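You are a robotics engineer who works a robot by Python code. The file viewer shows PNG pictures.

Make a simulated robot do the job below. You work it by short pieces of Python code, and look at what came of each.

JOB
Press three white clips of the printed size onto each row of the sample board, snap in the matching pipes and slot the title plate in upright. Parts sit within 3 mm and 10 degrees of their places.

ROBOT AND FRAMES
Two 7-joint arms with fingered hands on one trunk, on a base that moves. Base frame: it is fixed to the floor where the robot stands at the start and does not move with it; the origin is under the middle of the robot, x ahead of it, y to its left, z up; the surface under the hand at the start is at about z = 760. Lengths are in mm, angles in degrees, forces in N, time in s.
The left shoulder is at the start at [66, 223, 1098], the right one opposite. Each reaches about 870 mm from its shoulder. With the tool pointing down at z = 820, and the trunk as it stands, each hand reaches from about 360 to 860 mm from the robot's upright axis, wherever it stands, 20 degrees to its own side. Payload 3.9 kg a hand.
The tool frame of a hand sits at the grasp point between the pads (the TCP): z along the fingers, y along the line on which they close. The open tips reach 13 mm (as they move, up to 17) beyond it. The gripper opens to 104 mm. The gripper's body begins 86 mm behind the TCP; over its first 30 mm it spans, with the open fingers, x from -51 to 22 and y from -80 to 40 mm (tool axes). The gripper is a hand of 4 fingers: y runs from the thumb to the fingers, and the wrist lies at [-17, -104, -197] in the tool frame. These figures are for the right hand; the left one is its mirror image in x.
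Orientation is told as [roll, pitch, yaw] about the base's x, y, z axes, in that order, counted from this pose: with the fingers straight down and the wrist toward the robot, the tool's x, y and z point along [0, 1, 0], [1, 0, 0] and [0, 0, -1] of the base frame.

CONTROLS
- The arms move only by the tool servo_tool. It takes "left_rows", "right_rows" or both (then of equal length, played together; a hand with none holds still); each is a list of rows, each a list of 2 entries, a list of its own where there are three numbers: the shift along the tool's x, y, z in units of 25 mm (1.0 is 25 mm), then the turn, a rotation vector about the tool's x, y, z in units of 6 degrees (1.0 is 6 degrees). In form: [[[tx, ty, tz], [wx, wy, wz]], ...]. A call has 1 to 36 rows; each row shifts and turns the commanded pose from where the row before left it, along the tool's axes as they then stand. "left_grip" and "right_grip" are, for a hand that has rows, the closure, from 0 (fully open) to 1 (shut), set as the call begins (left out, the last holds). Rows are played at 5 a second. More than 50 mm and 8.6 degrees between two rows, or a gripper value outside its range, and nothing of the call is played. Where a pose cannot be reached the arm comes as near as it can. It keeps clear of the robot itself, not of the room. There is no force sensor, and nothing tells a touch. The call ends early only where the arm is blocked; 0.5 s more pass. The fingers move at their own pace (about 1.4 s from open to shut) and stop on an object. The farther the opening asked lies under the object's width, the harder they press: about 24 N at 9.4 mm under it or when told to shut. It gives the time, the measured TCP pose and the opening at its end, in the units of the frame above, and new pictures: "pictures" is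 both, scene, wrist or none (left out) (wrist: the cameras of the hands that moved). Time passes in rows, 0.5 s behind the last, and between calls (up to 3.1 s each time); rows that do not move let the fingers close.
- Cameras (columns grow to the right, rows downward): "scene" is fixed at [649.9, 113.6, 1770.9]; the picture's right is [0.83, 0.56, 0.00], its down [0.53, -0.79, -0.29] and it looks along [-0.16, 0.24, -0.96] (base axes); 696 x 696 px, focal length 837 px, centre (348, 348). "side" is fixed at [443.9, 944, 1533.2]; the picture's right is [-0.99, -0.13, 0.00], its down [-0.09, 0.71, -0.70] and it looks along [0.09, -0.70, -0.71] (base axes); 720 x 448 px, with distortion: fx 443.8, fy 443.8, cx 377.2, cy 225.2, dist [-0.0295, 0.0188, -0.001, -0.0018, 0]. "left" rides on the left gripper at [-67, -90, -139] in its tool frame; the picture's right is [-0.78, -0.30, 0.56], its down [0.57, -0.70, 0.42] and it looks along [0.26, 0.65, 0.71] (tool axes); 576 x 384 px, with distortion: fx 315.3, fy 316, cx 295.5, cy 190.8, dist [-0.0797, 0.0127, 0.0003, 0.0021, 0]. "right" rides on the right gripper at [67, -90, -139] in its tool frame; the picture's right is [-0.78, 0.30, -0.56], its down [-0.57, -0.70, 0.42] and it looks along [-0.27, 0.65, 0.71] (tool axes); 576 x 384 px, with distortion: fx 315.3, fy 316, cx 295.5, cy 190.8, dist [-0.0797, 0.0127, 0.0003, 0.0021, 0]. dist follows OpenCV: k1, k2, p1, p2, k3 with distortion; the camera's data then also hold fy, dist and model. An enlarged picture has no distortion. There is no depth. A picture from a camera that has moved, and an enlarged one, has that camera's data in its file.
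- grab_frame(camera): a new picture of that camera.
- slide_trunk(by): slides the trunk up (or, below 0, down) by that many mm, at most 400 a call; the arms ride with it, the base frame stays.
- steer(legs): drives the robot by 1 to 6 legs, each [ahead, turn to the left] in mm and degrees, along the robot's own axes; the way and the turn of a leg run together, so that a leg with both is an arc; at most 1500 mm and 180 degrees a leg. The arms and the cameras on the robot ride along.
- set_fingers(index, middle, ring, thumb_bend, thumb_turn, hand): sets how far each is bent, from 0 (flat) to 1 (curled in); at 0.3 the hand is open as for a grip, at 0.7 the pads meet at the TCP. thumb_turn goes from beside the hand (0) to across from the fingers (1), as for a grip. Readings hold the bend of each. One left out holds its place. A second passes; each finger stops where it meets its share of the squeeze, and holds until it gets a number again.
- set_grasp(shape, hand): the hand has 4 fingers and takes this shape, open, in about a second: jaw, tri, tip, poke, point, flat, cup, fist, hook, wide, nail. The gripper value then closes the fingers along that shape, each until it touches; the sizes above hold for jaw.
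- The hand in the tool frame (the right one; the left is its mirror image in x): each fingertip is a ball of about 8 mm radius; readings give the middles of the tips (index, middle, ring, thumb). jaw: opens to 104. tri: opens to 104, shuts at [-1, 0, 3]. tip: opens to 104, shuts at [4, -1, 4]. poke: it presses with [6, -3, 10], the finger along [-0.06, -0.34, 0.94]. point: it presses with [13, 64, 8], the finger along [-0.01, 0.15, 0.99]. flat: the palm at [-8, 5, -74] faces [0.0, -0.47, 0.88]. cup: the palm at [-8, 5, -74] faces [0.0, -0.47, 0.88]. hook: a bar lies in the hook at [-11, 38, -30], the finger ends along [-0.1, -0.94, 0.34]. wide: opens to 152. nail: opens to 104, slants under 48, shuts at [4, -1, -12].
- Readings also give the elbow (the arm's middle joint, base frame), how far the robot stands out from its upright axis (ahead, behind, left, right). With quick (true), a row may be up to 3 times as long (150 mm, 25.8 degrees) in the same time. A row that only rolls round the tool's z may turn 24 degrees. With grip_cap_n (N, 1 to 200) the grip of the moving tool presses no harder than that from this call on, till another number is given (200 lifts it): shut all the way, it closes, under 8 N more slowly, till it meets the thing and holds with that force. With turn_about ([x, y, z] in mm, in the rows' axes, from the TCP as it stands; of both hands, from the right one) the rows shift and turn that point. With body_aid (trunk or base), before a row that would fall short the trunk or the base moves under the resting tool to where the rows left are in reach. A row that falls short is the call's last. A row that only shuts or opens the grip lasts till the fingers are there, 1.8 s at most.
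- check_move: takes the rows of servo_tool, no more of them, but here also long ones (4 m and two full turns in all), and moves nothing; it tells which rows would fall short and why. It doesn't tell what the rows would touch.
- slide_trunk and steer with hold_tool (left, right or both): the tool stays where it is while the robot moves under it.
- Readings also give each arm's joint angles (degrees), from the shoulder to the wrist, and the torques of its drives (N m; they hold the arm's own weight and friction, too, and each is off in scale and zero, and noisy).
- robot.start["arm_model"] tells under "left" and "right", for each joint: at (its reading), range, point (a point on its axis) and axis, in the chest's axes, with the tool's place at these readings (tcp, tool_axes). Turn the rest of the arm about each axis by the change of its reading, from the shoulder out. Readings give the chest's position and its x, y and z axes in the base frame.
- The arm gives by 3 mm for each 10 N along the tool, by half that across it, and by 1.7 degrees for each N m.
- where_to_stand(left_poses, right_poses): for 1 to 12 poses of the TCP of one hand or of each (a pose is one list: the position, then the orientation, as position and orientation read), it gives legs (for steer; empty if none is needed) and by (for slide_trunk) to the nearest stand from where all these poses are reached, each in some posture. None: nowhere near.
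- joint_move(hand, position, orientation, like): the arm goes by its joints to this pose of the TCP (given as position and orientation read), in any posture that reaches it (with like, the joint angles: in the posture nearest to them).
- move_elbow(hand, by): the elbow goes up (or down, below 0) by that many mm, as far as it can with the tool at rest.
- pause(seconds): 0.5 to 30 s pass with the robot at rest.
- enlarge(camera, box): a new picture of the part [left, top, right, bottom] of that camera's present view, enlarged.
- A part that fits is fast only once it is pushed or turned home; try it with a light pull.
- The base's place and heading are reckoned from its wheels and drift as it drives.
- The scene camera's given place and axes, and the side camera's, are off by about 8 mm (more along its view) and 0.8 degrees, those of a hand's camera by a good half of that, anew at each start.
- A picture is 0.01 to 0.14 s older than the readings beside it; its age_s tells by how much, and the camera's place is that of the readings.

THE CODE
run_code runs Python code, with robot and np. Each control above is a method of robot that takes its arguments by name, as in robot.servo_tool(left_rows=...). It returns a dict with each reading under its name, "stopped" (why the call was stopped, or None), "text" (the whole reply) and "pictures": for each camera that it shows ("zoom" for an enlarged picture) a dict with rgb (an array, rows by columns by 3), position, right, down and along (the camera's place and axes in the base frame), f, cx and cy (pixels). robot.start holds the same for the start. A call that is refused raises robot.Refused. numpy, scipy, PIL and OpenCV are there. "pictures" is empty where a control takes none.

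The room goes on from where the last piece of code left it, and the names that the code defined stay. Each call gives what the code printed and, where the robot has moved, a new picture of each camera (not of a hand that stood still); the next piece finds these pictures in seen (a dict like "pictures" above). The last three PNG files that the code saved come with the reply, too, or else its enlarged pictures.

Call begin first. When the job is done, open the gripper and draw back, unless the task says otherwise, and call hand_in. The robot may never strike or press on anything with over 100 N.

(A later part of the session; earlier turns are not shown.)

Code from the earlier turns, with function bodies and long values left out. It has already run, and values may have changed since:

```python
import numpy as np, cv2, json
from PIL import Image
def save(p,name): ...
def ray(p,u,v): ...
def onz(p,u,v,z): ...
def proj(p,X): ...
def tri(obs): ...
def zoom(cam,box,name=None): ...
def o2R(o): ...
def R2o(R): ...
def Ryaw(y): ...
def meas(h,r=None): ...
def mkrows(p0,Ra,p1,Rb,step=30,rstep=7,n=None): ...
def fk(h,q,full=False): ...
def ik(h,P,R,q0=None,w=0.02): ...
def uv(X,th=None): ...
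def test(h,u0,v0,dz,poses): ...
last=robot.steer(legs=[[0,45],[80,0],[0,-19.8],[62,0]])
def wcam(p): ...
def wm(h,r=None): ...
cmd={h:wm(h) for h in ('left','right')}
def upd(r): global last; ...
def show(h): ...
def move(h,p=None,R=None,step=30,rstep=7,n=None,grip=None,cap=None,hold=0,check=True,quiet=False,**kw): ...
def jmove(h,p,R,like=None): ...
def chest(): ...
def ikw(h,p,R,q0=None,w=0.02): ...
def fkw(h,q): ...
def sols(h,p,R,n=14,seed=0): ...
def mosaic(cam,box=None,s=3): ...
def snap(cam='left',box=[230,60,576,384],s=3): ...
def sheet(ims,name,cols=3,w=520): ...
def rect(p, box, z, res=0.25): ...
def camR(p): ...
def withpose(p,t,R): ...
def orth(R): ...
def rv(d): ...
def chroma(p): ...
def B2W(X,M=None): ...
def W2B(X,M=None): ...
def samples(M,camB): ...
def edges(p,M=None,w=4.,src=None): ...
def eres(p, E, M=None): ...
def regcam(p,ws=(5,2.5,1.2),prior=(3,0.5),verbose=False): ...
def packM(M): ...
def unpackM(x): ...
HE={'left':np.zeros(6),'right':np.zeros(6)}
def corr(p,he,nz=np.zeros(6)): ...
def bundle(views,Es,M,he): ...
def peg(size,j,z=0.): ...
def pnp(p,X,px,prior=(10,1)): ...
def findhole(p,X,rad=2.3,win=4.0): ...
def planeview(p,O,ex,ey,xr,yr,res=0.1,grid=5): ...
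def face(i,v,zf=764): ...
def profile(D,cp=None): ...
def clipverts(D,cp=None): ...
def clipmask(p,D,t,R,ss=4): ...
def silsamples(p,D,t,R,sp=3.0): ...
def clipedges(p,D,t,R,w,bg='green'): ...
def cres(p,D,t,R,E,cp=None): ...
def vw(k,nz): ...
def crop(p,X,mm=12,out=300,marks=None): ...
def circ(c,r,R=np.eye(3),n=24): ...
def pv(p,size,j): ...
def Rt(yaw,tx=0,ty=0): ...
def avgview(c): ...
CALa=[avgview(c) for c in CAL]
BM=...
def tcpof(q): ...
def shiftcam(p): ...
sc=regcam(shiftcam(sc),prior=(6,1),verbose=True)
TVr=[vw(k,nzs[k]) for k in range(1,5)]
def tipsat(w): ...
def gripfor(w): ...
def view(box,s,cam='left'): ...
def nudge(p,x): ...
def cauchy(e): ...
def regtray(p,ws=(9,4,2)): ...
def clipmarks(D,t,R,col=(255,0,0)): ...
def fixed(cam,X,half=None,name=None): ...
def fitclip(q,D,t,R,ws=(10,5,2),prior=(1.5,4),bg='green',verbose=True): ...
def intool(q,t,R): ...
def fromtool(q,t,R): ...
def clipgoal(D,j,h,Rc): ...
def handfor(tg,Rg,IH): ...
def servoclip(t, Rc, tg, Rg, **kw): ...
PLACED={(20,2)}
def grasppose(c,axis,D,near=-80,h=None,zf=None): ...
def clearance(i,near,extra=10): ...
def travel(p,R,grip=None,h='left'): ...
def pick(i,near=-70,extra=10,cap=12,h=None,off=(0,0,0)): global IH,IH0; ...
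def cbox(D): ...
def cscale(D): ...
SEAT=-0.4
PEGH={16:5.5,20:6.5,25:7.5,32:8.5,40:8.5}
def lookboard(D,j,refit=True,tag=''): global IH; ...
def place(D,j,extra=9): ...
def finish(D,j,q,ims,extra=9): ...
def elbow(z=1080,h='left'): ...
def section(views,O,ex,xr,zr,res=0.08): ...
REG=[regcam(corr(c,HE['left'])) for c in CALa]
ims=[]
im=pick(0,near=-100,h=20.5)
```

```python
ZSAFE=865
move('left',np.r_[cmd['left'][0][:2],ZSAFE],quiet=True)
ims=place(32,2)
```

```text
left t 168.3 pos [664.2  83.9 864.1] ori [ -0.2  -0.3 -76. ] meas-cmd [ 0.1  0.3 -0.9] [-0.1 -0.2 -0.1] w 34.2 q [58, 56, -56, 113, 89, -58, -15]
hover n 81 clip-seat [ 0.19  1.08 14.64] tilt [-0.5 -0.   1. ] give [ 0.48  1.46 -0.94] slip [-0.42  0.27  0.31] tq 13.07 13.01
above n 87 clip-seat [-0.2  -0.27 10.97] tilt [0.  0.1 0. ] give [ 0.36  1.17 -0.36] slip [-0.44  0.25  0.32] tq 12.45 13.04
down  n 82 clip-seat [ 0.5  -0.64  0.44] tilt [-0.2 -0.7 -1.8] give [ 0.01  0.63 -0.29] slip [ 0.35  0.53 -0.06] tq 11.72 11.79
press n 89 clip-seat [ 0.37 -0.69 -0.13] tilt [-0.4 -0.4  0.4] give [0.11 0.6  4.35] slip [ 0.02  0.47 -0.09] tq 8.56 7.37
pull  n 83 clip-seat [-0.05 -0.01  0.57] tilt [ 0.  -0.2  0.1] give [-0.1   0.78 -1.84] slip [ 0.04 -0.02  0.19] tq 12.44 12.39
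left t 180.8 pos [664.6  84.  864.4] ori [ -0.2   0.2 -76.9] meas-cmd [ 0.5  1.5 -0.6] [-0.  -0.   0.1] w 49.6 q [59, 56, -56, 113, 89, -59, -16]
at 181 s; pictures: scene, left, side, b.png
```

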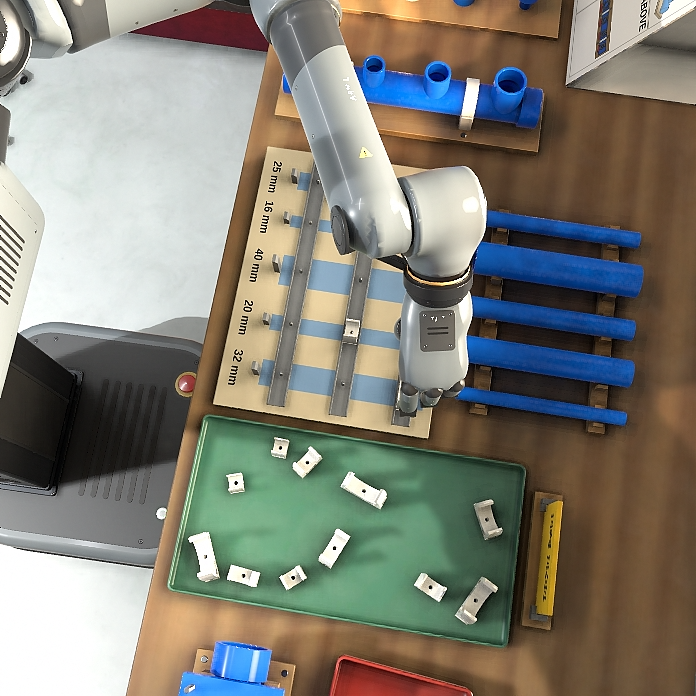

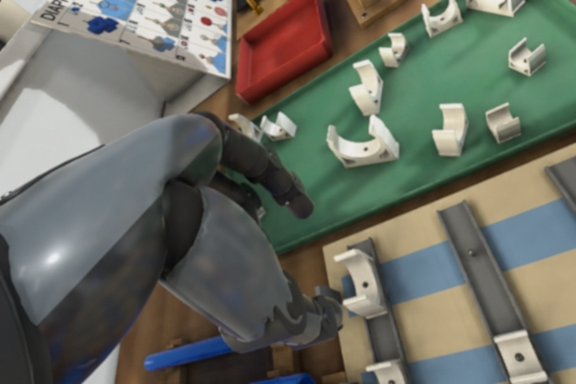

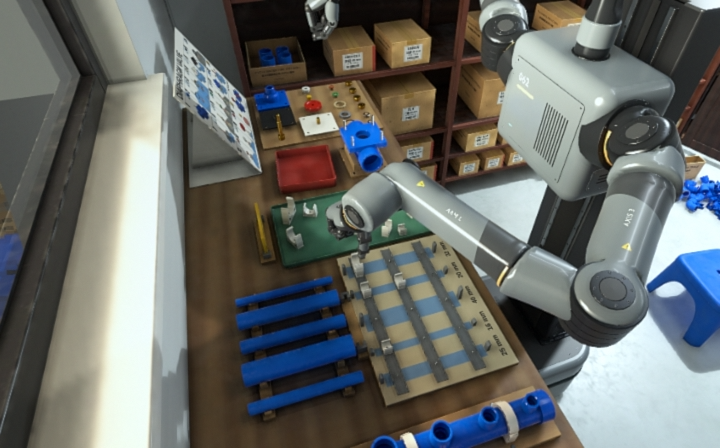

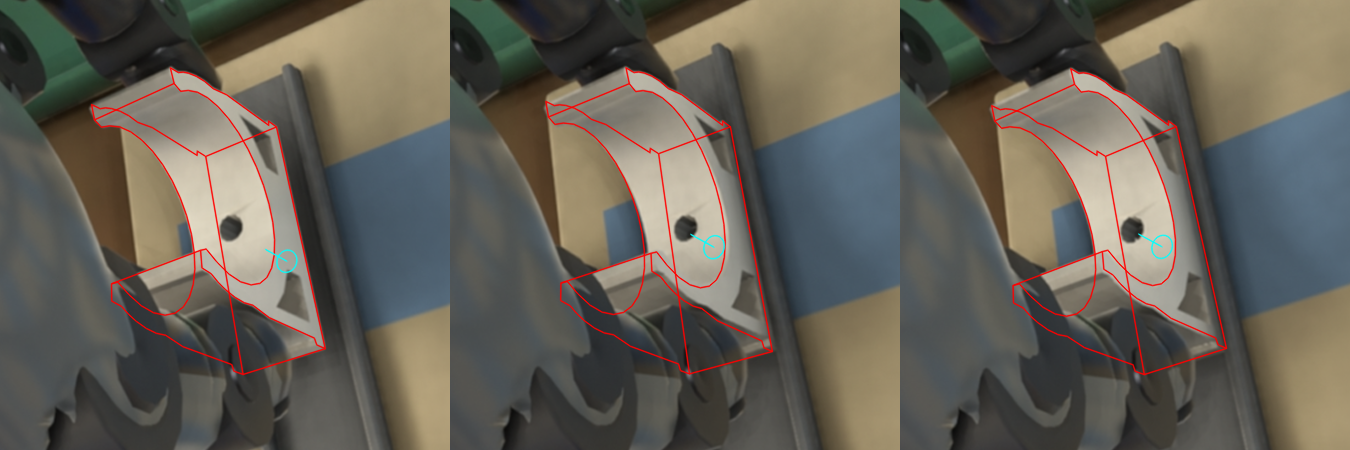

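```python
im=pick(3,near=-60);Image.fromarray(im).save('a.png')
ims=place(16,1)
```

```text
pick 3 16 [486.19 -53.22 778.52] -54.629616321697654 (-55, [array([492., -76.]), array([472., -34.])], [])
left t 182.9 pos [486.8 -52.8 864.5] ori [ -0.2   0.  -54.6] meas-cmd [ 0.7  0.4 -0.5] [-0.1  0.2  0. ] w 30.9 q [56, 39, -72, 140, 37, -75, 52]
tray reg [(3, 102, 0.24), (8, 112, 0.14), (9, 99, 0.1)] [ 0.45  0.64  0.76  0.04 -0.   -0.02]
true-cmd [ 0.16 -0.43 -0.51]
tray reg [(3, 148, 0.16)] [ 0.05  0.14  0.67  0.    0.   -0.  ]
at grasp [ 0.72  0.67 -0.86]
left t 188.1 pos [486.1 -53.2 777.5] ori [ -0.1  -0.1 -54.6] meas-cmd [ 0.8  0.2 -2.2] [-0.1  0.   0. ] w 15.4 q [48, 38, -82, 132, 24, -67, 50]
[-8.4, 13.7, 3.7] [1.1, -15.4, 1.6]
clip fit n 128 mad 0.09 dx [-1.24 -1.49  0.83 -0.57 -1.7  -3.62] sd [0.14 0.14 0.28 0.49 0.19 0.19]
in hand [-2.13 -0.26 13.47] tilt [ -0.53  -1.61 106.07]
left t 193.4 pos [582.5 284.7 863.8] ori [ -1.2  -1.2 -70. ] meas-cmd [-2.1  0.3 -1.2] [0.2 0.1 0.1] w 14.7 q [8, 45, 4, 126, 82, -94, -33]
hover n 128 clip-seat [-0.74  0.37 11.03] tilt [-0.6  0.9  3.1] give [-0.05  0.53 -1.57] slip [-0.66 -0.03  0.32] tq 7.22 8.97
above n 126 clip-seat [ 0.09 -0.2   7.39] tilt [ 0.4 -0.2 -1.1] give [-0.18  0.33 -1.69] slip [-0.39  0.01  0.2 ] tq 7.23 9.34
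down  n 108 clip-seat [ 0.4  -0.34  0.69] tilt [ 0.3 -0.  -1.3] give [ 0.26 -0.02 -1.03] slip [-0.41 -0.02  0.17] tq 7.5 8.89
press n 105 clip-seat [ 0.51 -0.45 -0.16] tilt [ 0.2 -0.2 -1. ] give [ 0.13 -0.05  4.17] slip [-0.28  0.17 -0.01] tq 4.96 4.52
pull  n 104 clip-seat [0.17 0.28 0.77] tilt [ 0.3 -0.2 -1.5] give [-0.08  0.63 -1.77] slip [-0.3   0.05  0.1 ] tq 7.18 9.2
left t 205.2 pos [584.2 282.5 863.5] ori [ -0.3  -0.9 -73.2] meas-cmd [-0.9 -1.3 -1.5] [ 0.1  0.2 -0.1] w 33.0 q [9, 46, 3, 126, 83, -95, -36]
at 205 s; pictures: scene, left, side, a.png, b.png
```

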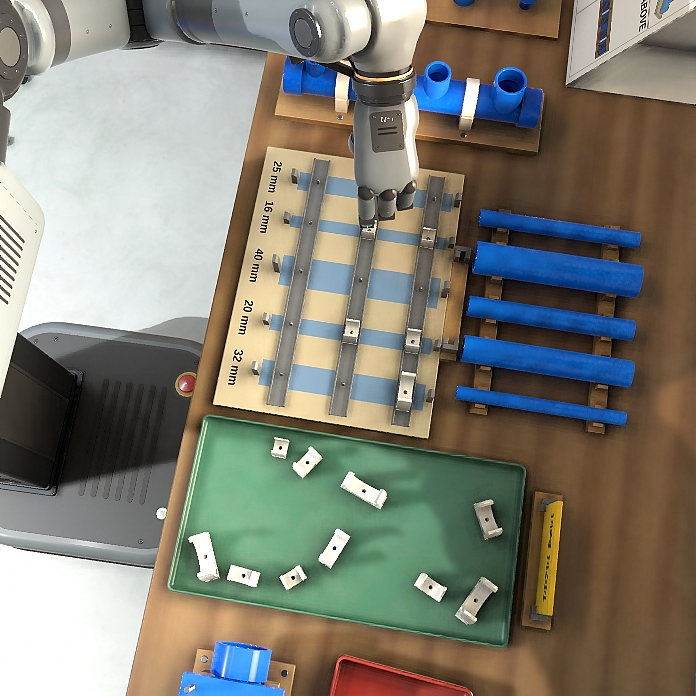

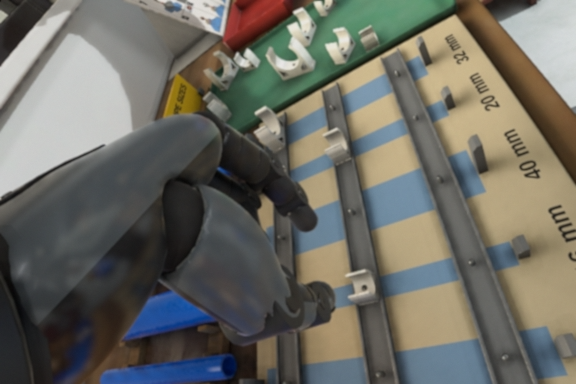

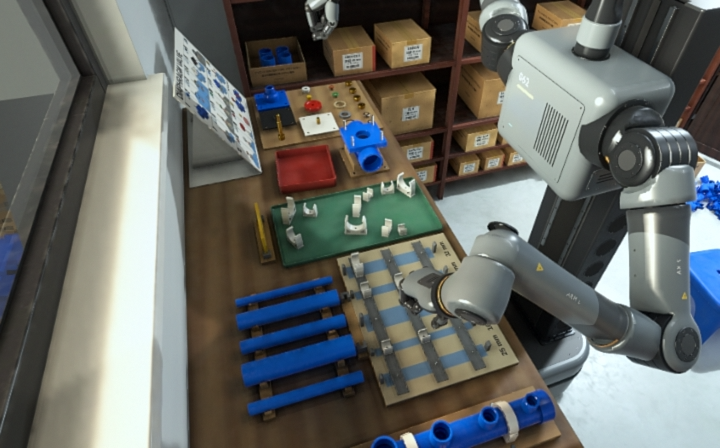

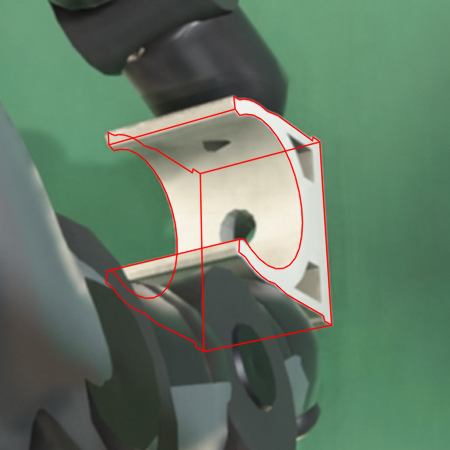

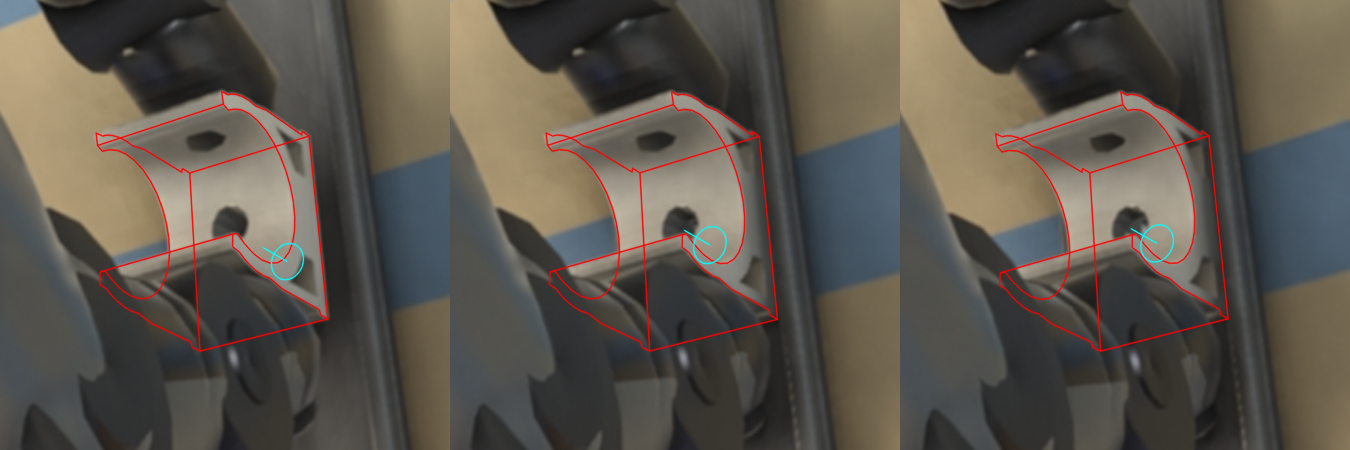

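```python
def finish(D,j,q,ims,extra=9,g0=0.):
    z0=cmd['left'][0][2]+q['give'][2]-max(q['rel'][2],0)-g0   # commanded height that puts the clip at its seat with no force
    def toz(z,**k): move('left',np.r_[cmd['left'][0][:2],z],step=1.5,quiet=True,**k)
    toz(z0-4.5,hold=1);q,t,Rc,im=lookboard(D,j,tag='press');ims.append(im);sheet(ims,'b.png',3,450)
    assert q['rel'][2]<0.7
    zp=tcpof(q)[0][2];z0=zp+0.6-g0
    toz(z0+2.6,hold=1);q,t,Rc,im=lookboard(D,j,tag='pull ')
    print('hand rose',(tcpof(q)[0][2]-zp).round(2),'of a commanded 3.2; pull mm',(g0-q['give'][2]).round(2))
    assert tcpof(q)[0][2]-zp<1.8,'not fast'
    toz(z0-2.5);toz(z0-0.3)
    move('left',grip=gripfor(1.254*D+extra),hold=3,quiet=True)
    move('left',cmd['left'][0]+[0,0,0.8*D+8],step=7,quiet=True)
    move('left',np.r_[cmd['left'][0][:2],ZSAFE])
    PLACED.add((D,j));return ims
def place(D,j,extra=9):
    assert (D,j) not in PLACED
    Rc=Ryaw(-75)@IH0[1];tg,Rg=clipgoal(D,j,PEGH[D]+7,Rc);Ph,Rh=handfor(tg,Rg,IH0)
    travel(np.r_[Ph[:2],ZSAFE],Rh)
    if not 1000<last['left_elbow'][2]<1150: elbow(1070)
    move('left',Ph,Rh,step=12,hold=1,quiet=True)
    q,t,Rc,im=lookboard(D,j,tag='hover');assert np.linalg.norm(q['rel'][:2])<4
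    for k in range(4):
        tg,Rg=clipgoal(D,j,PEGH[D]+1.5,Rc)
        if np.abs(q['tilt']).max()<1.0 or k>1: Rg=Rc
        servoclip(t,Rc,tg,Rg,step=2,hold=1,quiet=True)
        q,t,Rc,im=lookboard(D,j,tag='above')
        if np.linalg.norm(q['rel'][:2])<0.65: break
    assert np.linalg.norm(q['rel'][:2])<1.0
    g0=q['give'][2];ims=[im]
    servoclip(t,Rc,clipgoal(D,j,SEAT,Rc)[0],Rc,step=1.5,hold=1,quiet=True)
    q,t,Rc,im=lookboard(D,j,tag='down ');ims.append(im);sheet(ims,'b.png',3,450)
    assert q['rel'][2]<3.2 and np.abs(q['tilt']).max()<6
    return finish(D,j,q,ims,extra,g0)
def retest(D,j):
    global IH0
    tg,Rg=clipgoal(D,j,SEAT,Ryaw(-75)@IH0[1]);P,R,yaw=grasppose(tg,BM['yaw']+90,D,zf=tg[2])
    travel(np.r_[P[:2],ZSAFE],R,grip=gripfor(1.254*D+10))
    if not 1000<last['left_elbow'][2]<1150: elbow(1070)
    move('left',P+[0,0,1.2*D],step=12,hold=1,quiet=True)
    q=regcam(view([245,135,576,384],2.9),ws=(2.5,1.2),prior=(0.6,0.06));err=tcpof(q)[0]-cmd['left'][0]
    move('left',P-err,step=4,hold=1,quiet=True)
    q=regcam(view([245,135,576,384],2.9),ws=(2.5,1.2),prior=(0.6,0.06));g0=(tcpof(q)[0]-cmd['left'][0])[2];print(tcpof(q)[0]-P,g0)
    move('left',grip=1.0,cap=12,hold=4)
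    q=regcam(view([245,135,576,384],2.9),ws=(2.5,1.2),prior=(0.6,0.06));IH0=intool(q,tg,Rg)
    q,t,Rc,im=lookboard(D,j,tag='held ')
    return finish(D,j,q,[im],9,g0)
retest(16,1);
```

```text
left t 205.8 pos [586.4 282.6 863.8] ori [ -0.2   0.  -73.8] meas-cmd [ 0.2 -0.3 -1.2] [-0.1  0.2 -0.2] w 33.0 q [10, 46, 2, 126, 83, -95, -36]
left t 207.4 pos [586.3 282.3 863.4] ori [ -0.3   0.1 -73.7] meas-cmd [ 0.1 -0.6 -1.6] [ 0.   0.3 -0.1] w 33.3 q [18, 84, -18, 126, 108, -62, -38]
elbow [0.8, 604.1, 1076.3]
[ 0.68  1.71 -0.03] -1.973303074197247
left t 212.3 pos [586.8 284.  788.8] ori [ -0.3   0.  -73.7] meas-cmd [ 0.1  0.8 -1. ] [-0.1  0.3 -0.1] w 16.3 q [15, 78, -26, 122, 98, -58, -42]
held  n 114 clip-seat [0.45 0.02 0.11] tilt [-0.7  0.3 -1.5] give [ 0.21  0.66 -1.8 ] slip [ 0.44  0.11 -0.11] tq 8.71 12.47
press n 114 clip-seat [ 0.69 -0.66 -0.89] tilt [-0.3 -1.3 -0.9] give [ 0.18 -0.06  1.64] slip [ 0.69  0.13 -0.11] tq 6.17 9.29
pull  n 116 clip-seat [0.1  0.02 0.09] tilt [ 0.3 -0.4 -1.7] give [-0.09  0.29 -4.02] slip [ 0.51 -0.25  0.08] tq 9.63 14.14
hand rose 1.15 of a commanded 3.2; pull mm 2.05
left t 220.9 pos [586.3 285.  862.4] ori [ -0.1   0.1 -73.6] meas-cmd [-0.3  1.8 -2.6] [0.1 0.1 0. ] w 33.6 q [17, 83, -17, 126, 107, -62, -39]
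at 221 s; pictures: scene, side, b.png
```

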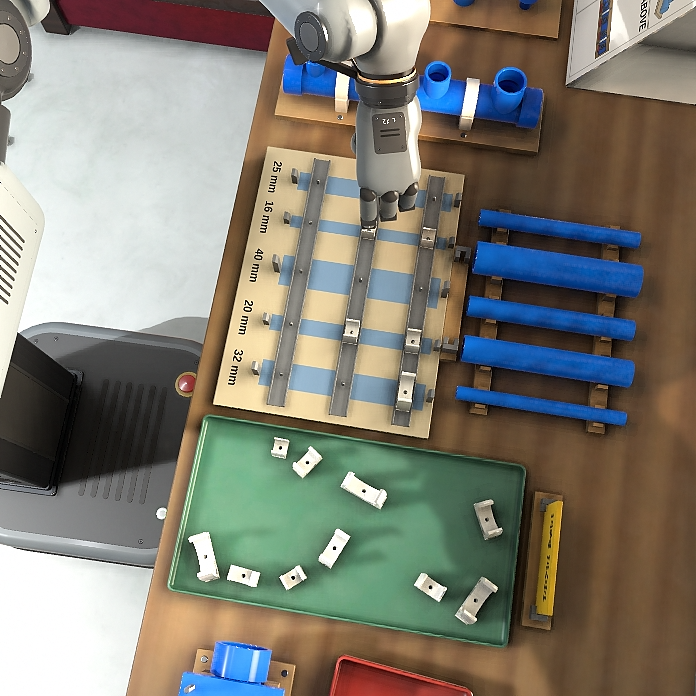

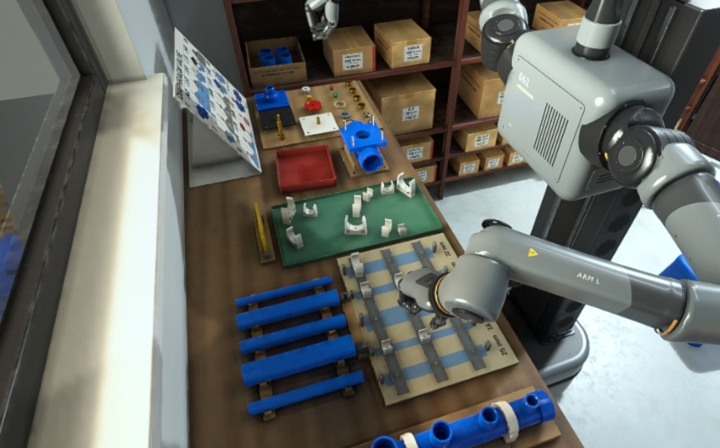

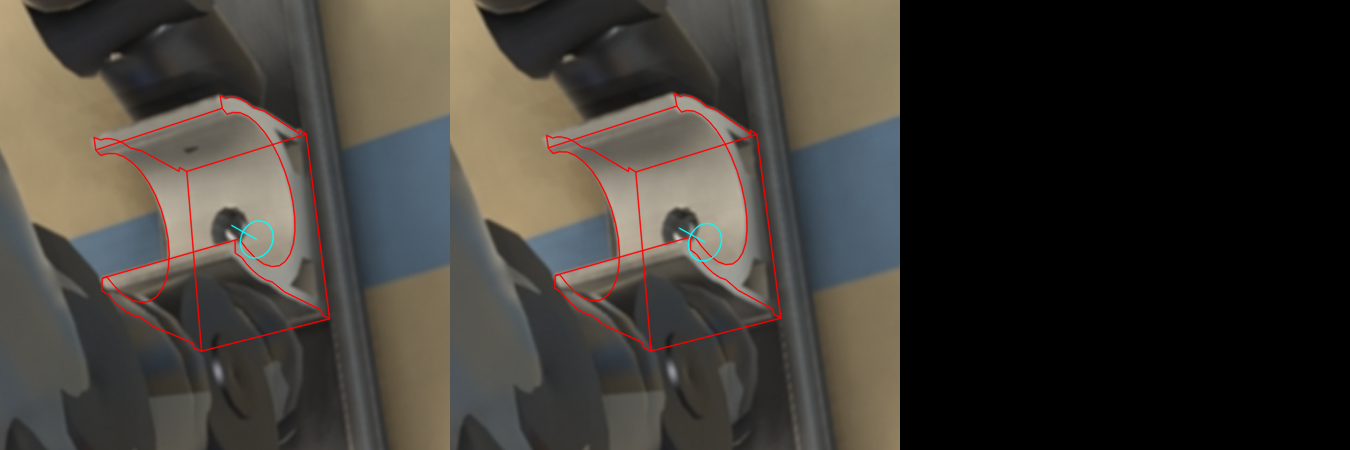

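```python
im=pick(5,near=-40);Image.fromarray(im).save('a.png')
ims=place(40,2,extra=7)
```

```text
pick 5 40 [633.18 -33.61 785.72] -9.37413427801458 (-9, [array([668., -50.]), array([595., -27.])], [(2, 25, np.float64(11.3), np.float64(45.6), 11)])
left t 223.7 pos [631.9 -33.  864.2] ori [ 0.1  0.3 -9.7] meas-cmd [-1.3  0.6 -0.8] [ 0.1  0.3 -0.3] w 58.8 q [53, 24, -63, 116, 25, -96, 73]
tray reg [(5, 214, 0.08), (11, 252, 0.09), (13, 71, 0.11)] [ 0.05  0.75  0.71 -0.02 -0.03  0.04]
true-cmd [-0.15  0.31 -1.66]
tray reg [(5, 228, 0.07)] [ 0.23  0.8  -0.56 -0.01 -0.01  0.02]
at grasp [-0.3   0.22 -0.68]
left t 228.7 pos [632.5 -34.7 786.4] ori [ 0.1  0.3 -9.8] meas-cmd [-0.8 -0.8 -1. ] [ 0.1  0.3 -0.4] w 45.1 q [48, 25, -70, 111, 18, -86, 75]
[-9.3, 29.4, 4.1] [0.7, -31.6, 3.7]
clip fit n 170 mad 0.07 dx [-0.73  0.62 -0.31  0.21 -0.27 -1.48] sd [0.09 0.08 0.15 0.14 0.09 0.08]
in hand [-4.1  -1.64 21.13] tilt [  0.17  -0.34 -21.06]
left t 233.2 pos [664.  216.6 864.6] ori [ -0.5   0.5 -78.1] meas-cmd [ 1.3  0.2 -0.4] [-0.2  0.5 -0.1] w 44.8 q [41, 65, -35, 111, 98, -70, -35]
hover n 129 clip-seat [-0.49 -0.03 13.29] tilt [0.5 0.2 0.7] give [-0.29  0.08 -2.37] slip [-0.24  0.05  0.24] tq 11.34 12.93
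above n 124 clip-seat [-0.53  0.14 11.15] tilt [0.5 0.2 0.7] give [-0.8   0.18 -1.63] slip [-0.25  0.03  0.22] tq 11.22 12.91
down  n 117 clip-seat [0.07 0.59 0.79] tilt [0.5 0.2 0.7] give [-0.64  0.74 -1.01] slip [-0.34 -0.03  0.05] tq 10.98 12.64
press n 121 clip-seat [ 0.22 -0.26  0.15] tilt [-0.1 -0.1  0.5] give [-0.79  0.07  2.57] slip [-0.15  0.14 -0.42] tq 8.24 8.59
pull  n 122 clip-seat [-0.17  0.3   0.76] tilt [0.2 0.  0.6] give [-0.91  0.26 -3.51] slip [-0.24 -0.23  0.32] tq 12.89 15.21
hand rose 1.33 of a commanded 3.2; pull mm 1.87
left t 245.3 pos [662.  216.8 863.6] ori [  0.1   0.6 -78.1] meas-cmd [-1.7  0.5 -1.4] [-0.  -0.1 -0.1] w 57.0 q [41, 66, -36, 112, 98, -70, -35]
at 245 s; pictures: scene, left, side, a.png, b.png
```

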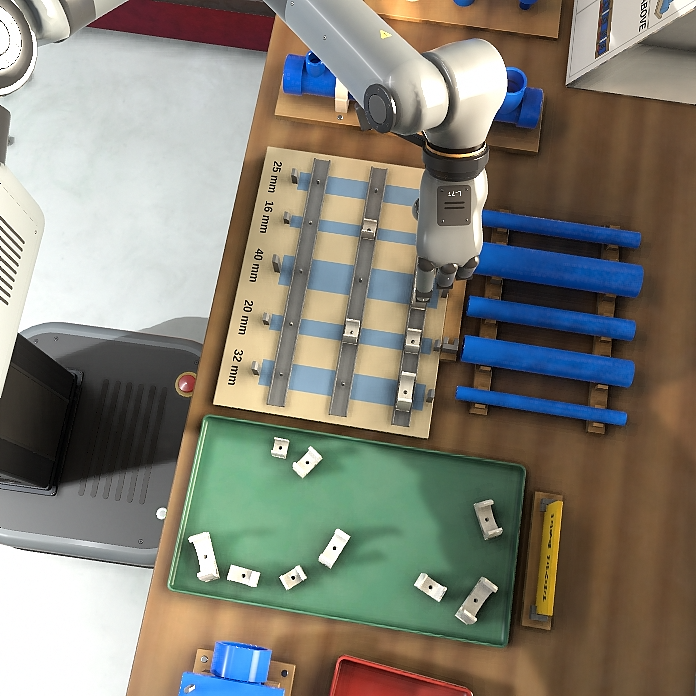

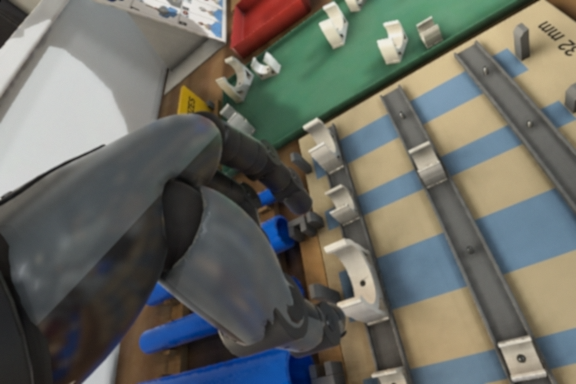

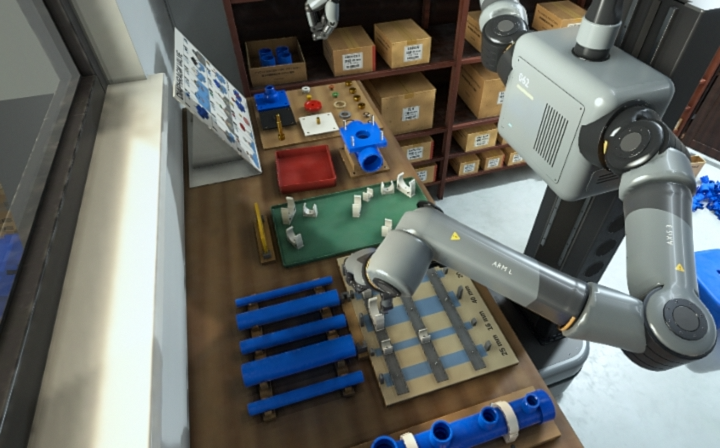

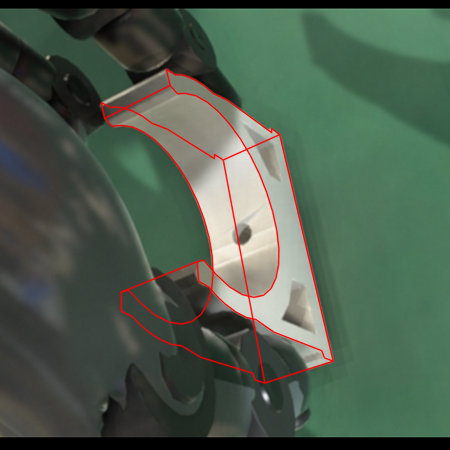

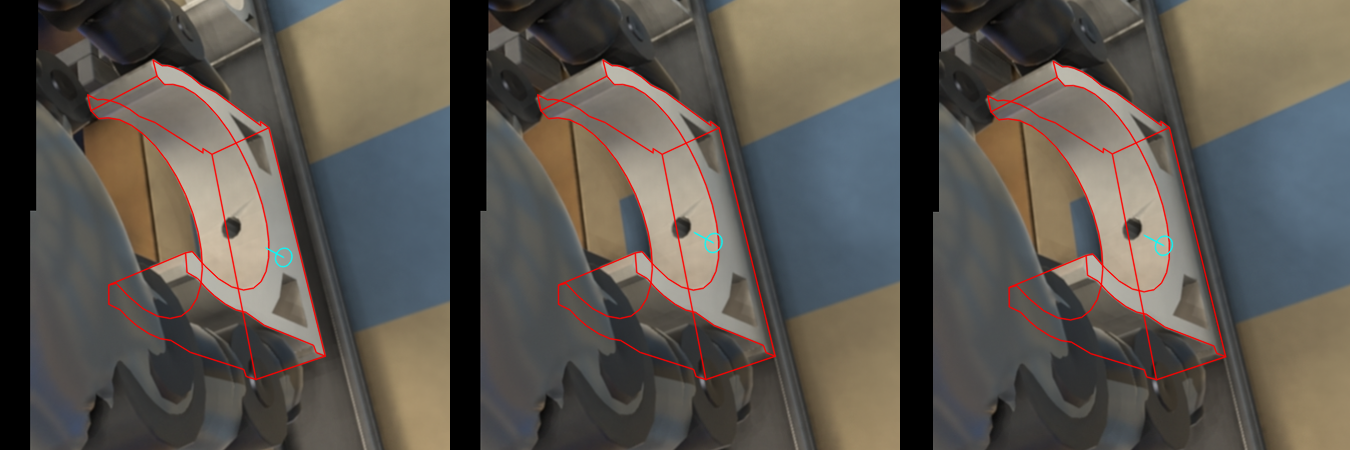

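```python
im=pick(2,near=-100,h=13.5);Image.fromarray(im).save('a.png')
ims=place(25,2)
```

```text
pick 2 25 [563.23 -19.33 781.22] -111.6837388736979 (-112, [array([544., -41.]), array([574.,   8.])], [])
left t 247.6 pos [564.9 -20.1 863.6] ori [  -0.1    0.  -111.6] meas-cmd [ 1.7 -0.8 -1.4] [0.  0.1 0.1] w 41.9 q [57, 37, -52, 114, 92, -76, -35]
tray reg [(1, 132, 0.2), (2, 144, 0.13), (8, 42, 0.04)] [-0.16 -0.16  0.9   0.02 -0.    0.01]
true-cmd [ 0.15  0.9  -1.21]
tray reg [(1, 169, 0.22), (2, 152, 0.09)] [-0.85  0.12 -0.09 -0.    0.02  0.01]
at grasp [-1.3  -0.73 -0.52]
left t 252.9 pos [564.7 -19.3 782.1] ori [  -0.1   -0.2 -111.4] meas-cmd [ 0.3  0.2 -0.7] [-0.1  0.2  0.3] w 26.8 q [51, 35, -58, 109, 86, -70, -41]
[-8.7, 20.0, 3.9] [0.7, -20.6, 1.9]
clip fit n 145 mad 0.05 dx [-1.17 -0.31 -0.34 -0.32 -1.32 -2.08] sd [0.14 0.13 0.24 0.25 0.13 0.13]
in hand [-3.69 -0.73 17.35] tilt [-0.48 -1.34 53.45]
left t 258.1 pos [658.8 344.8 862.3] ori [ -0.8  -1.6 -74.2] meas-cmd [-1.9  2.5 -2.7] [-0.2 -0.   0. ] w 26.2 q [31, 76, -25, 103, 111, -72, -51]
hover n 102 clip-seat [ 0.06  1.59 12.51] tilt [-0.8  0.5  1.8] give [ 0.62  1.31 -2.19] slip [-0.47 -0.42  0.2 ] tq 10.52 13.11
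above n 98 clip-seat [-0.66 -0.54  9.5 ] tilt [-0.2  0.2  0.1] give [ 0.07  0.84 -2.07] slip [-0.49 -0.44  0.2 ] tq 11.17 12.6
above n 101 clip-seat [-0.55  0.33 10.36] tilt [-0.1  0.2  0. ] give [-0.47  1.16 -1.11] slip [-0.48 -0.44  0.2 ] tq 10.48 13.09
down  n 105 clip-seat [ 0.49 -0.28  0.05] tilt [-0.4  0.5 -0.7] give [-0.19  1.17 -1.1 ] slip [-0.34 -0.11  0.17] tq 11.18 12.21
press n 97 clip-seat [ 0.6  -1.08 -0.51] tilt [-0.6 -0.2 -0.7] give [-0.26  0.57  2.78] slip [-0.25  0.15  0.06] tq 9.3 10.04
pull  n 98 clip-seat [ 0.23 -0.65  0.04] tilt [-0.4  0.  -0.7] give [-0.29  0.58 -3.33] slip [-0.41 -0.35  0.49] tq 12.33 15.76
hand rose 0.97 of a commanded 3.2; pull mm 2.23
left t 270.1 pos [662.3 341.4 863.6] ori [ -0.3  -0.8 -76. ] meas-cmd [ 0.6  0.9 -1.4] [-0.1  0.1 -0. ] w 40.3 q [32, 75, -26, 102, 110, -73, -52]
at 270 s; pictures: scene, left, side, a.png, b.png
```

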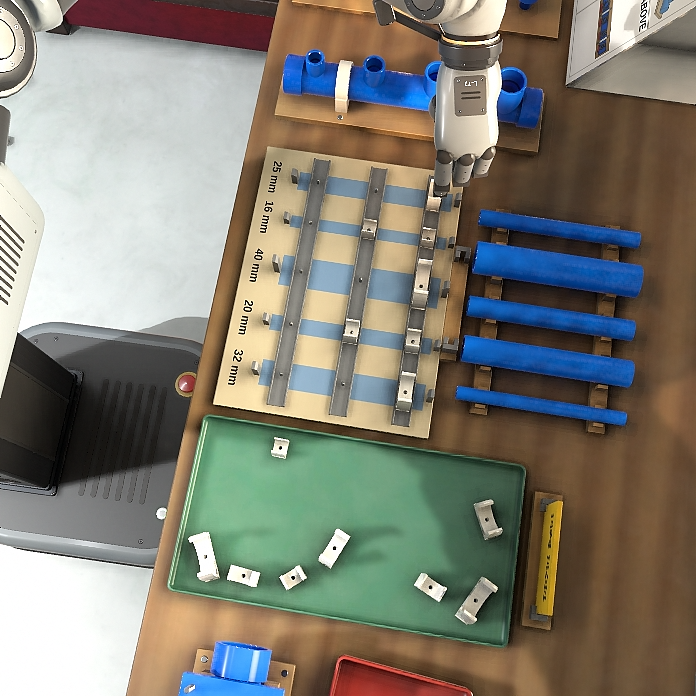

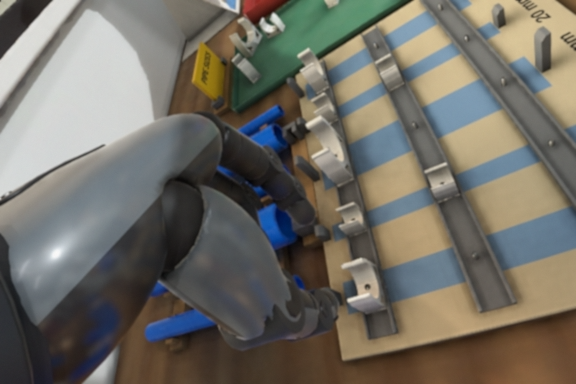

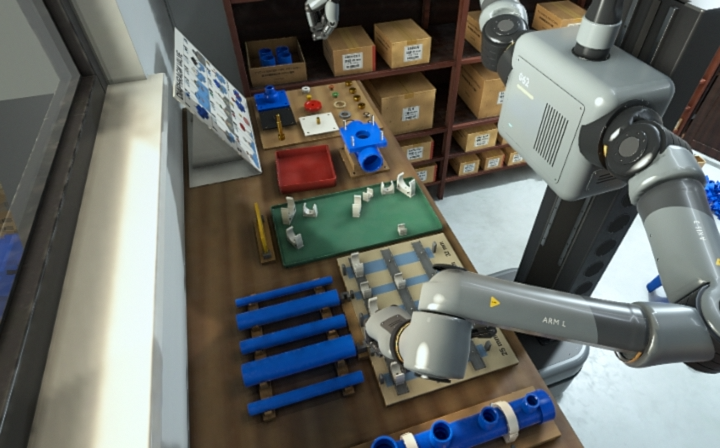

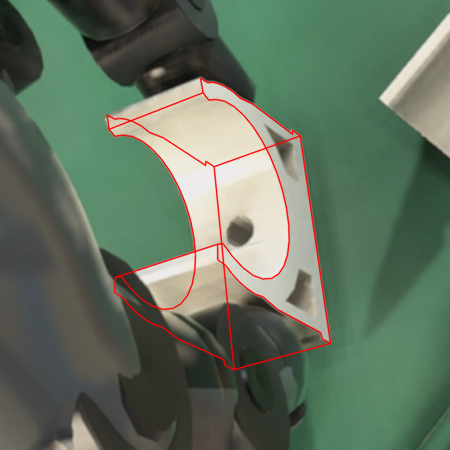

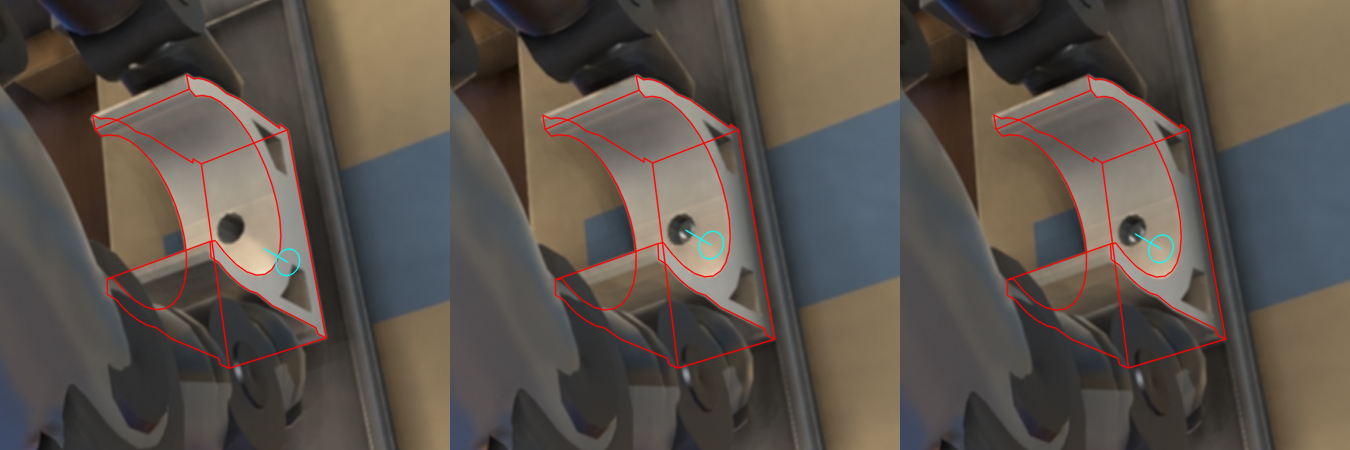

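```python
im=pick(11,near=-100,h=17,extra=8);Image.fromarray(im).save('a.png')
ims=place(32,1)
```

```text
pick 11 32 [ 612.68 -109.51  784.72] -101.1012806039709 (-101, [array([ 597., -138.]), array([619., -77.])], [(10, 20, np.float64(2.7), np.float64(21.8), 8)])
left t 273.9 pos [ 612.7 -108.1  861.2] ori [  -0.3    0.2 -101.1] meas-cmd [ 0.   1.4 -3.8] [0.3 0.3 0. ] w 48.0 q [65, 22, -57, 96, 84, -70, -26]
tray reg [(9, 136, 0.14), (10, 99, 0.14), (11, 171, 0.09)] [ 0.12 -0.38 -0.38 -0.01  0.01  0.07]
true-cmd [ 0.42  2.26 -2.66]
tray reg [(11, 179, 0.08)] [ 0.2   0.21  0.4  -0.   -0.   -0.02]
at grasp [-0.96 -0.38 -0.49]
left t 279.1 pos [ 611.7 -110.   784.3] ori [  -0.3    0.1 -101.1] meas-cmd [-0.6  1.8 -3.1] [0.2 0.3 0. ] w 35.6 q [59, 20, -62, 92, 80, -64, -31]
[-9.3, 24.1, 3.9] [1.1, -27.2, 3.5]
clip fit n 141 mad 0.05 dx [-0.69 -0.68 -0.08 -0.06  0.44 -1.44] sd [0.12 0.11 0.21 0.23 0.12 0.13]
in hand [-2.82 -1.2  20.1 ] tilt [-0.13  0.5  66.06]
left t 283.0 pos [586.8  81.2 861.3] ori [ -0.4   0.7 -76.7] meas-cmd [-1.1 -0.9 -3.7] [ 0.1  0.2 -0.2] w 35.8 q [44, 57, -45, 129, 78, -66, -7]
hover n 87 clip-seat [-0.84  1.15 14.4 ] tilt [0.6 0.3 1.1] give [-0.52  1.55 -1.63] slip [-0.36  0.37 -0.12] tq 10.01 11.72
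above n 86 clip-seat [ 0.63  0.33 11.5 ] tilt [-0.2 -0.4  0.3] give [ 0.02  1.95 -0.57] slip [-0.39  0.36 -0.17] tq 9.97 11.57
above n 84 clip-seat [ 0.56 -0.15  9.32] tilt [-0.  -0.3  0.3] give [ 0.61  1.74 -1.58] slip [-0.37  0.35 -0.1 ] tq 10.41 11.49
down  n 88 clip-seat [-0.09 -0.34  0.36] tilt [-0.1 -0.2 -0.7] give [ 0.13  1.15 -1.48] slip [ 0.07  0.15 -0.36] tq 9.64 10.18
press n 85 clip-seat [ 0.25 -0.27  0.16] tilt [-0.3 -0.3 -0.7] give [0.24 1.43 2.8 ] slip [ 0.2   0.36 -0.65] tq 8.03 7.43
pull  n 85 clip-seat [-0.07  0.19  0.68] tilt [ 0.1 -0.2 -0.8] give [ 0.27  1.44 -3.68] slip [ 0.02 -0.08 -0.06] tq 11.48 13.3
hand rose 1.1 of a commanded 3.2; pull mm 2.1
left t 296.0 pos [586.1  82.5 864.3] ori [  0.   -0.1 -77.3] meas-cmd [-1.3  1.6 -0.7] [ 0.  -0.   0.3] w 49.6 q [44, 58, -45, 130, 79, -65, -8]
at 296 s; pictures: scene, left, side, a.png, b.png
```

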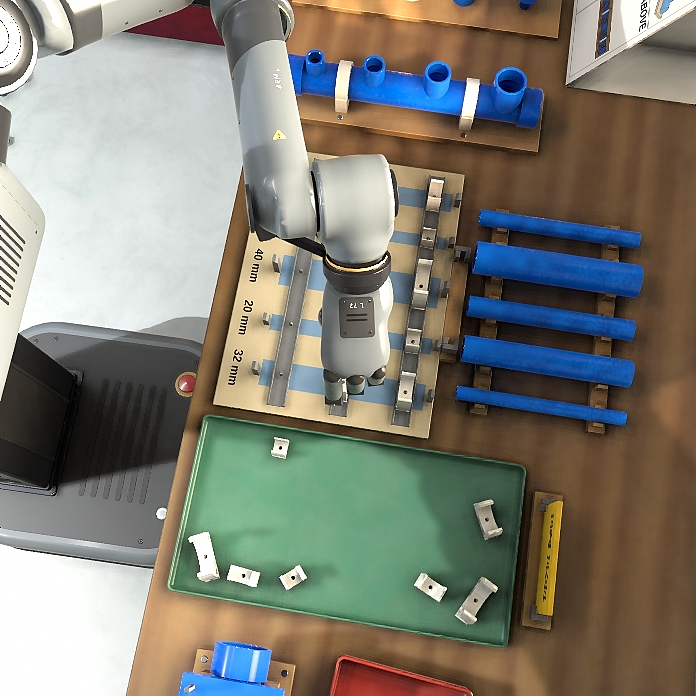

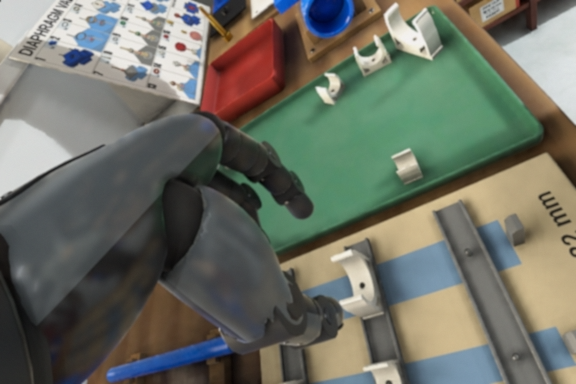

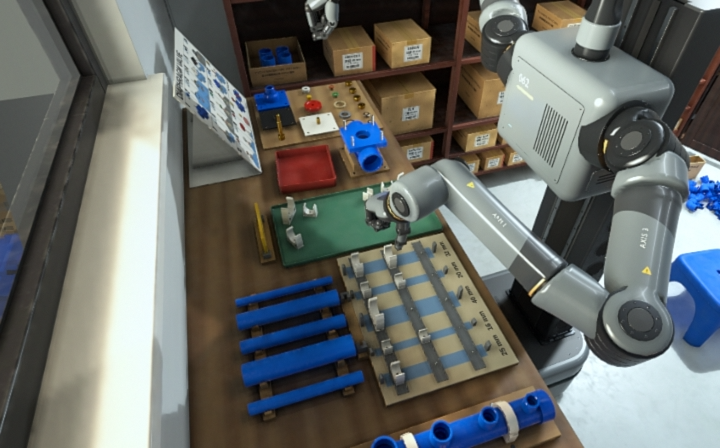

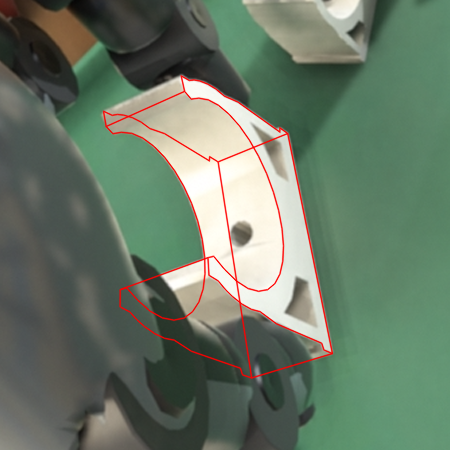

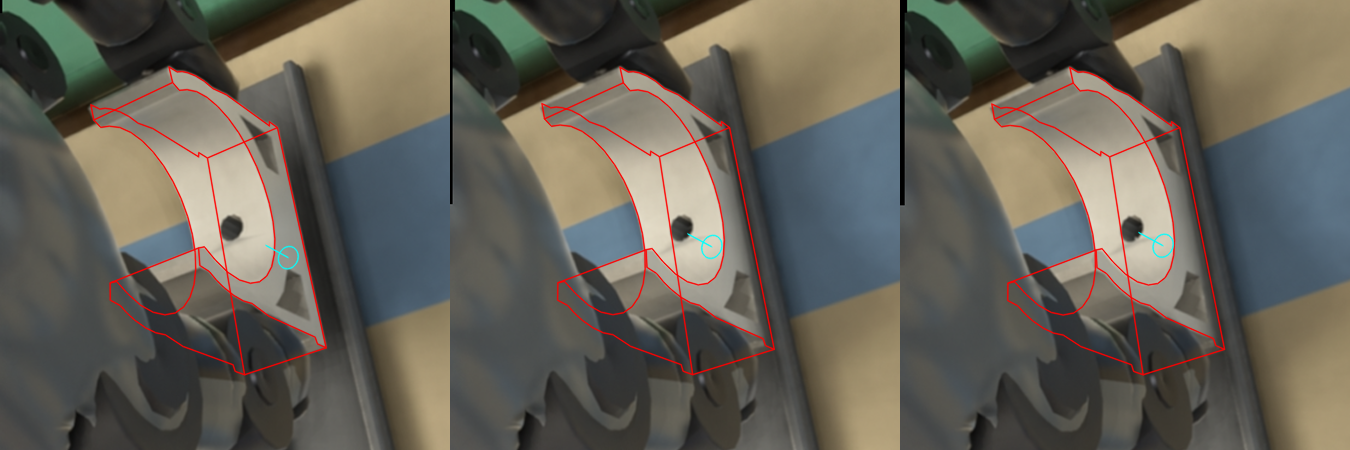

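```python
cmd['left']=(cmd['left'][0]+[0,1.2,-1.4],cmd['left'][1])
im=pick(10,near=-100);Image.fromarray(im).save('a.png')
ims=place(20,0)
```

```text
pick 10 20 [ 570.53 -150.47  779.22] -124.4838718459971 (-124, [array([ 549., -165.]), array([ 586., -129.])], [(9, 25, np.float64(7.7), np.float64(26.7), 18)])
left t 298.0 pos [ 568.3 -150.1  864.6] ori [  -0.3    0.3 -124.9] meas-cmd [-2.2  0.4 -0.4] [ 0.4  0.1 -0.4] w 38.4 q [70, 12, -57, 87, 95, -78, -46]
tray reg [(8, 154, 0.12), (9, 152, 0.17), (10, 120, 0.17)] [-0.76  0.45 -0.3   0.01  0.01  0.03]
true-cmd [-0.42  1.   -0.42]
tray reg [(10, 116, 0.08)] [ 0.1   0.13  0.54 -0.    0.01  0.  ]
at grasp [-0.04  0.27  0.25]
left t 303.2 pos [ 570.9 -150.6  779.7] ori [  -0.2    0.1 -124.5] meas-cmd [-0.   0.8  0.1] [ 0.2  0.1 -0. ] w 22.1 q [64, 10, -63, 81, 91, -72, -53]
[-7.7, 16.9, 4.9] [1.3, -18.1, 2.4]
clip fit n 141 mad 0.08 dx [-0.9  -0.69 -0.09 -0.04 -1.61 -2.88] sd [0.11 0.11 0.22 0.32 0.13 0.14]
in hand [-2.87 -0.63 15.35] tilt [-0.07 -1.62 38.51]
left t 308.4 pos [514.1 149.1 864.2] ori [ -0.8  -1.6 -72.3] meas-cmd [ 2.1  2.3 -0.8] [-0.2  0.1  0.2] w 20.4 q [4, 11, -11, 144, 50, -113, -27]
left t 308.8 pos [514.  149.4 863.9] ori [ -0.6  -1.1 -72.3] meas-cmd [ 2.   2.5 -1.1] [0.3 0.  0.2] w 20.4 q [5, 11, -11, 144, 50, -113, -26]
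elbow [94.8, 390.3, 817.4]
hover n 55 clip-seat [-0.4   0.79 12.62] tilt [-1.1  0.1  1.9] give [-0.2   1.03 -0.99] slip [-0.23  0.14  0.3 ] tq 5.25 3.8
above n 51 clip-seat [-0.24  0.5   8.83] tilt [ 0.5 -0.   0.1] give [-0.43  1.43 -0.53] slip [-0.25  0.14  0.31] tq 5.72 3.94
down  n 53 clip-seat [ 0.34 -0.2   0.56] tilt [ 0.2  0.1 -0. ] give [-0.1   1.2  -0.11] slip [-0.22  0.12  0.17] tq 5.34 3.49
press n 45 clip-seat [ 0.61 -0.39 -0.13] tilt [-0.2 -0.4  0.1] give [-0.48  0.81  3.67] slip [ 0.39  0.05 -0.02] tq 3.42 0.9
pull  n 52 clip-seat [0.36 0.14 1.26] tilt [ 0.  -0.  -3.7] give [-0.22  1.36 -2.12] slip [-0.03 -0.03  0.22] tq 6.33 4.4
hand rose 1.61 of a commanded 3.2; pull mm 1.59
left t 321.2 pos [512.7 144.5 864.2] ori [ -0.4  -0.2 -74.2] meas-cmd [ 0.1 -0.6 -0.8] [0.1 0.2 0.2] w 35.1 q [6, 18, -13, 144, 55, -109, -23]
at 321 s; pictures: scene, left, side, a.png, b.png
```

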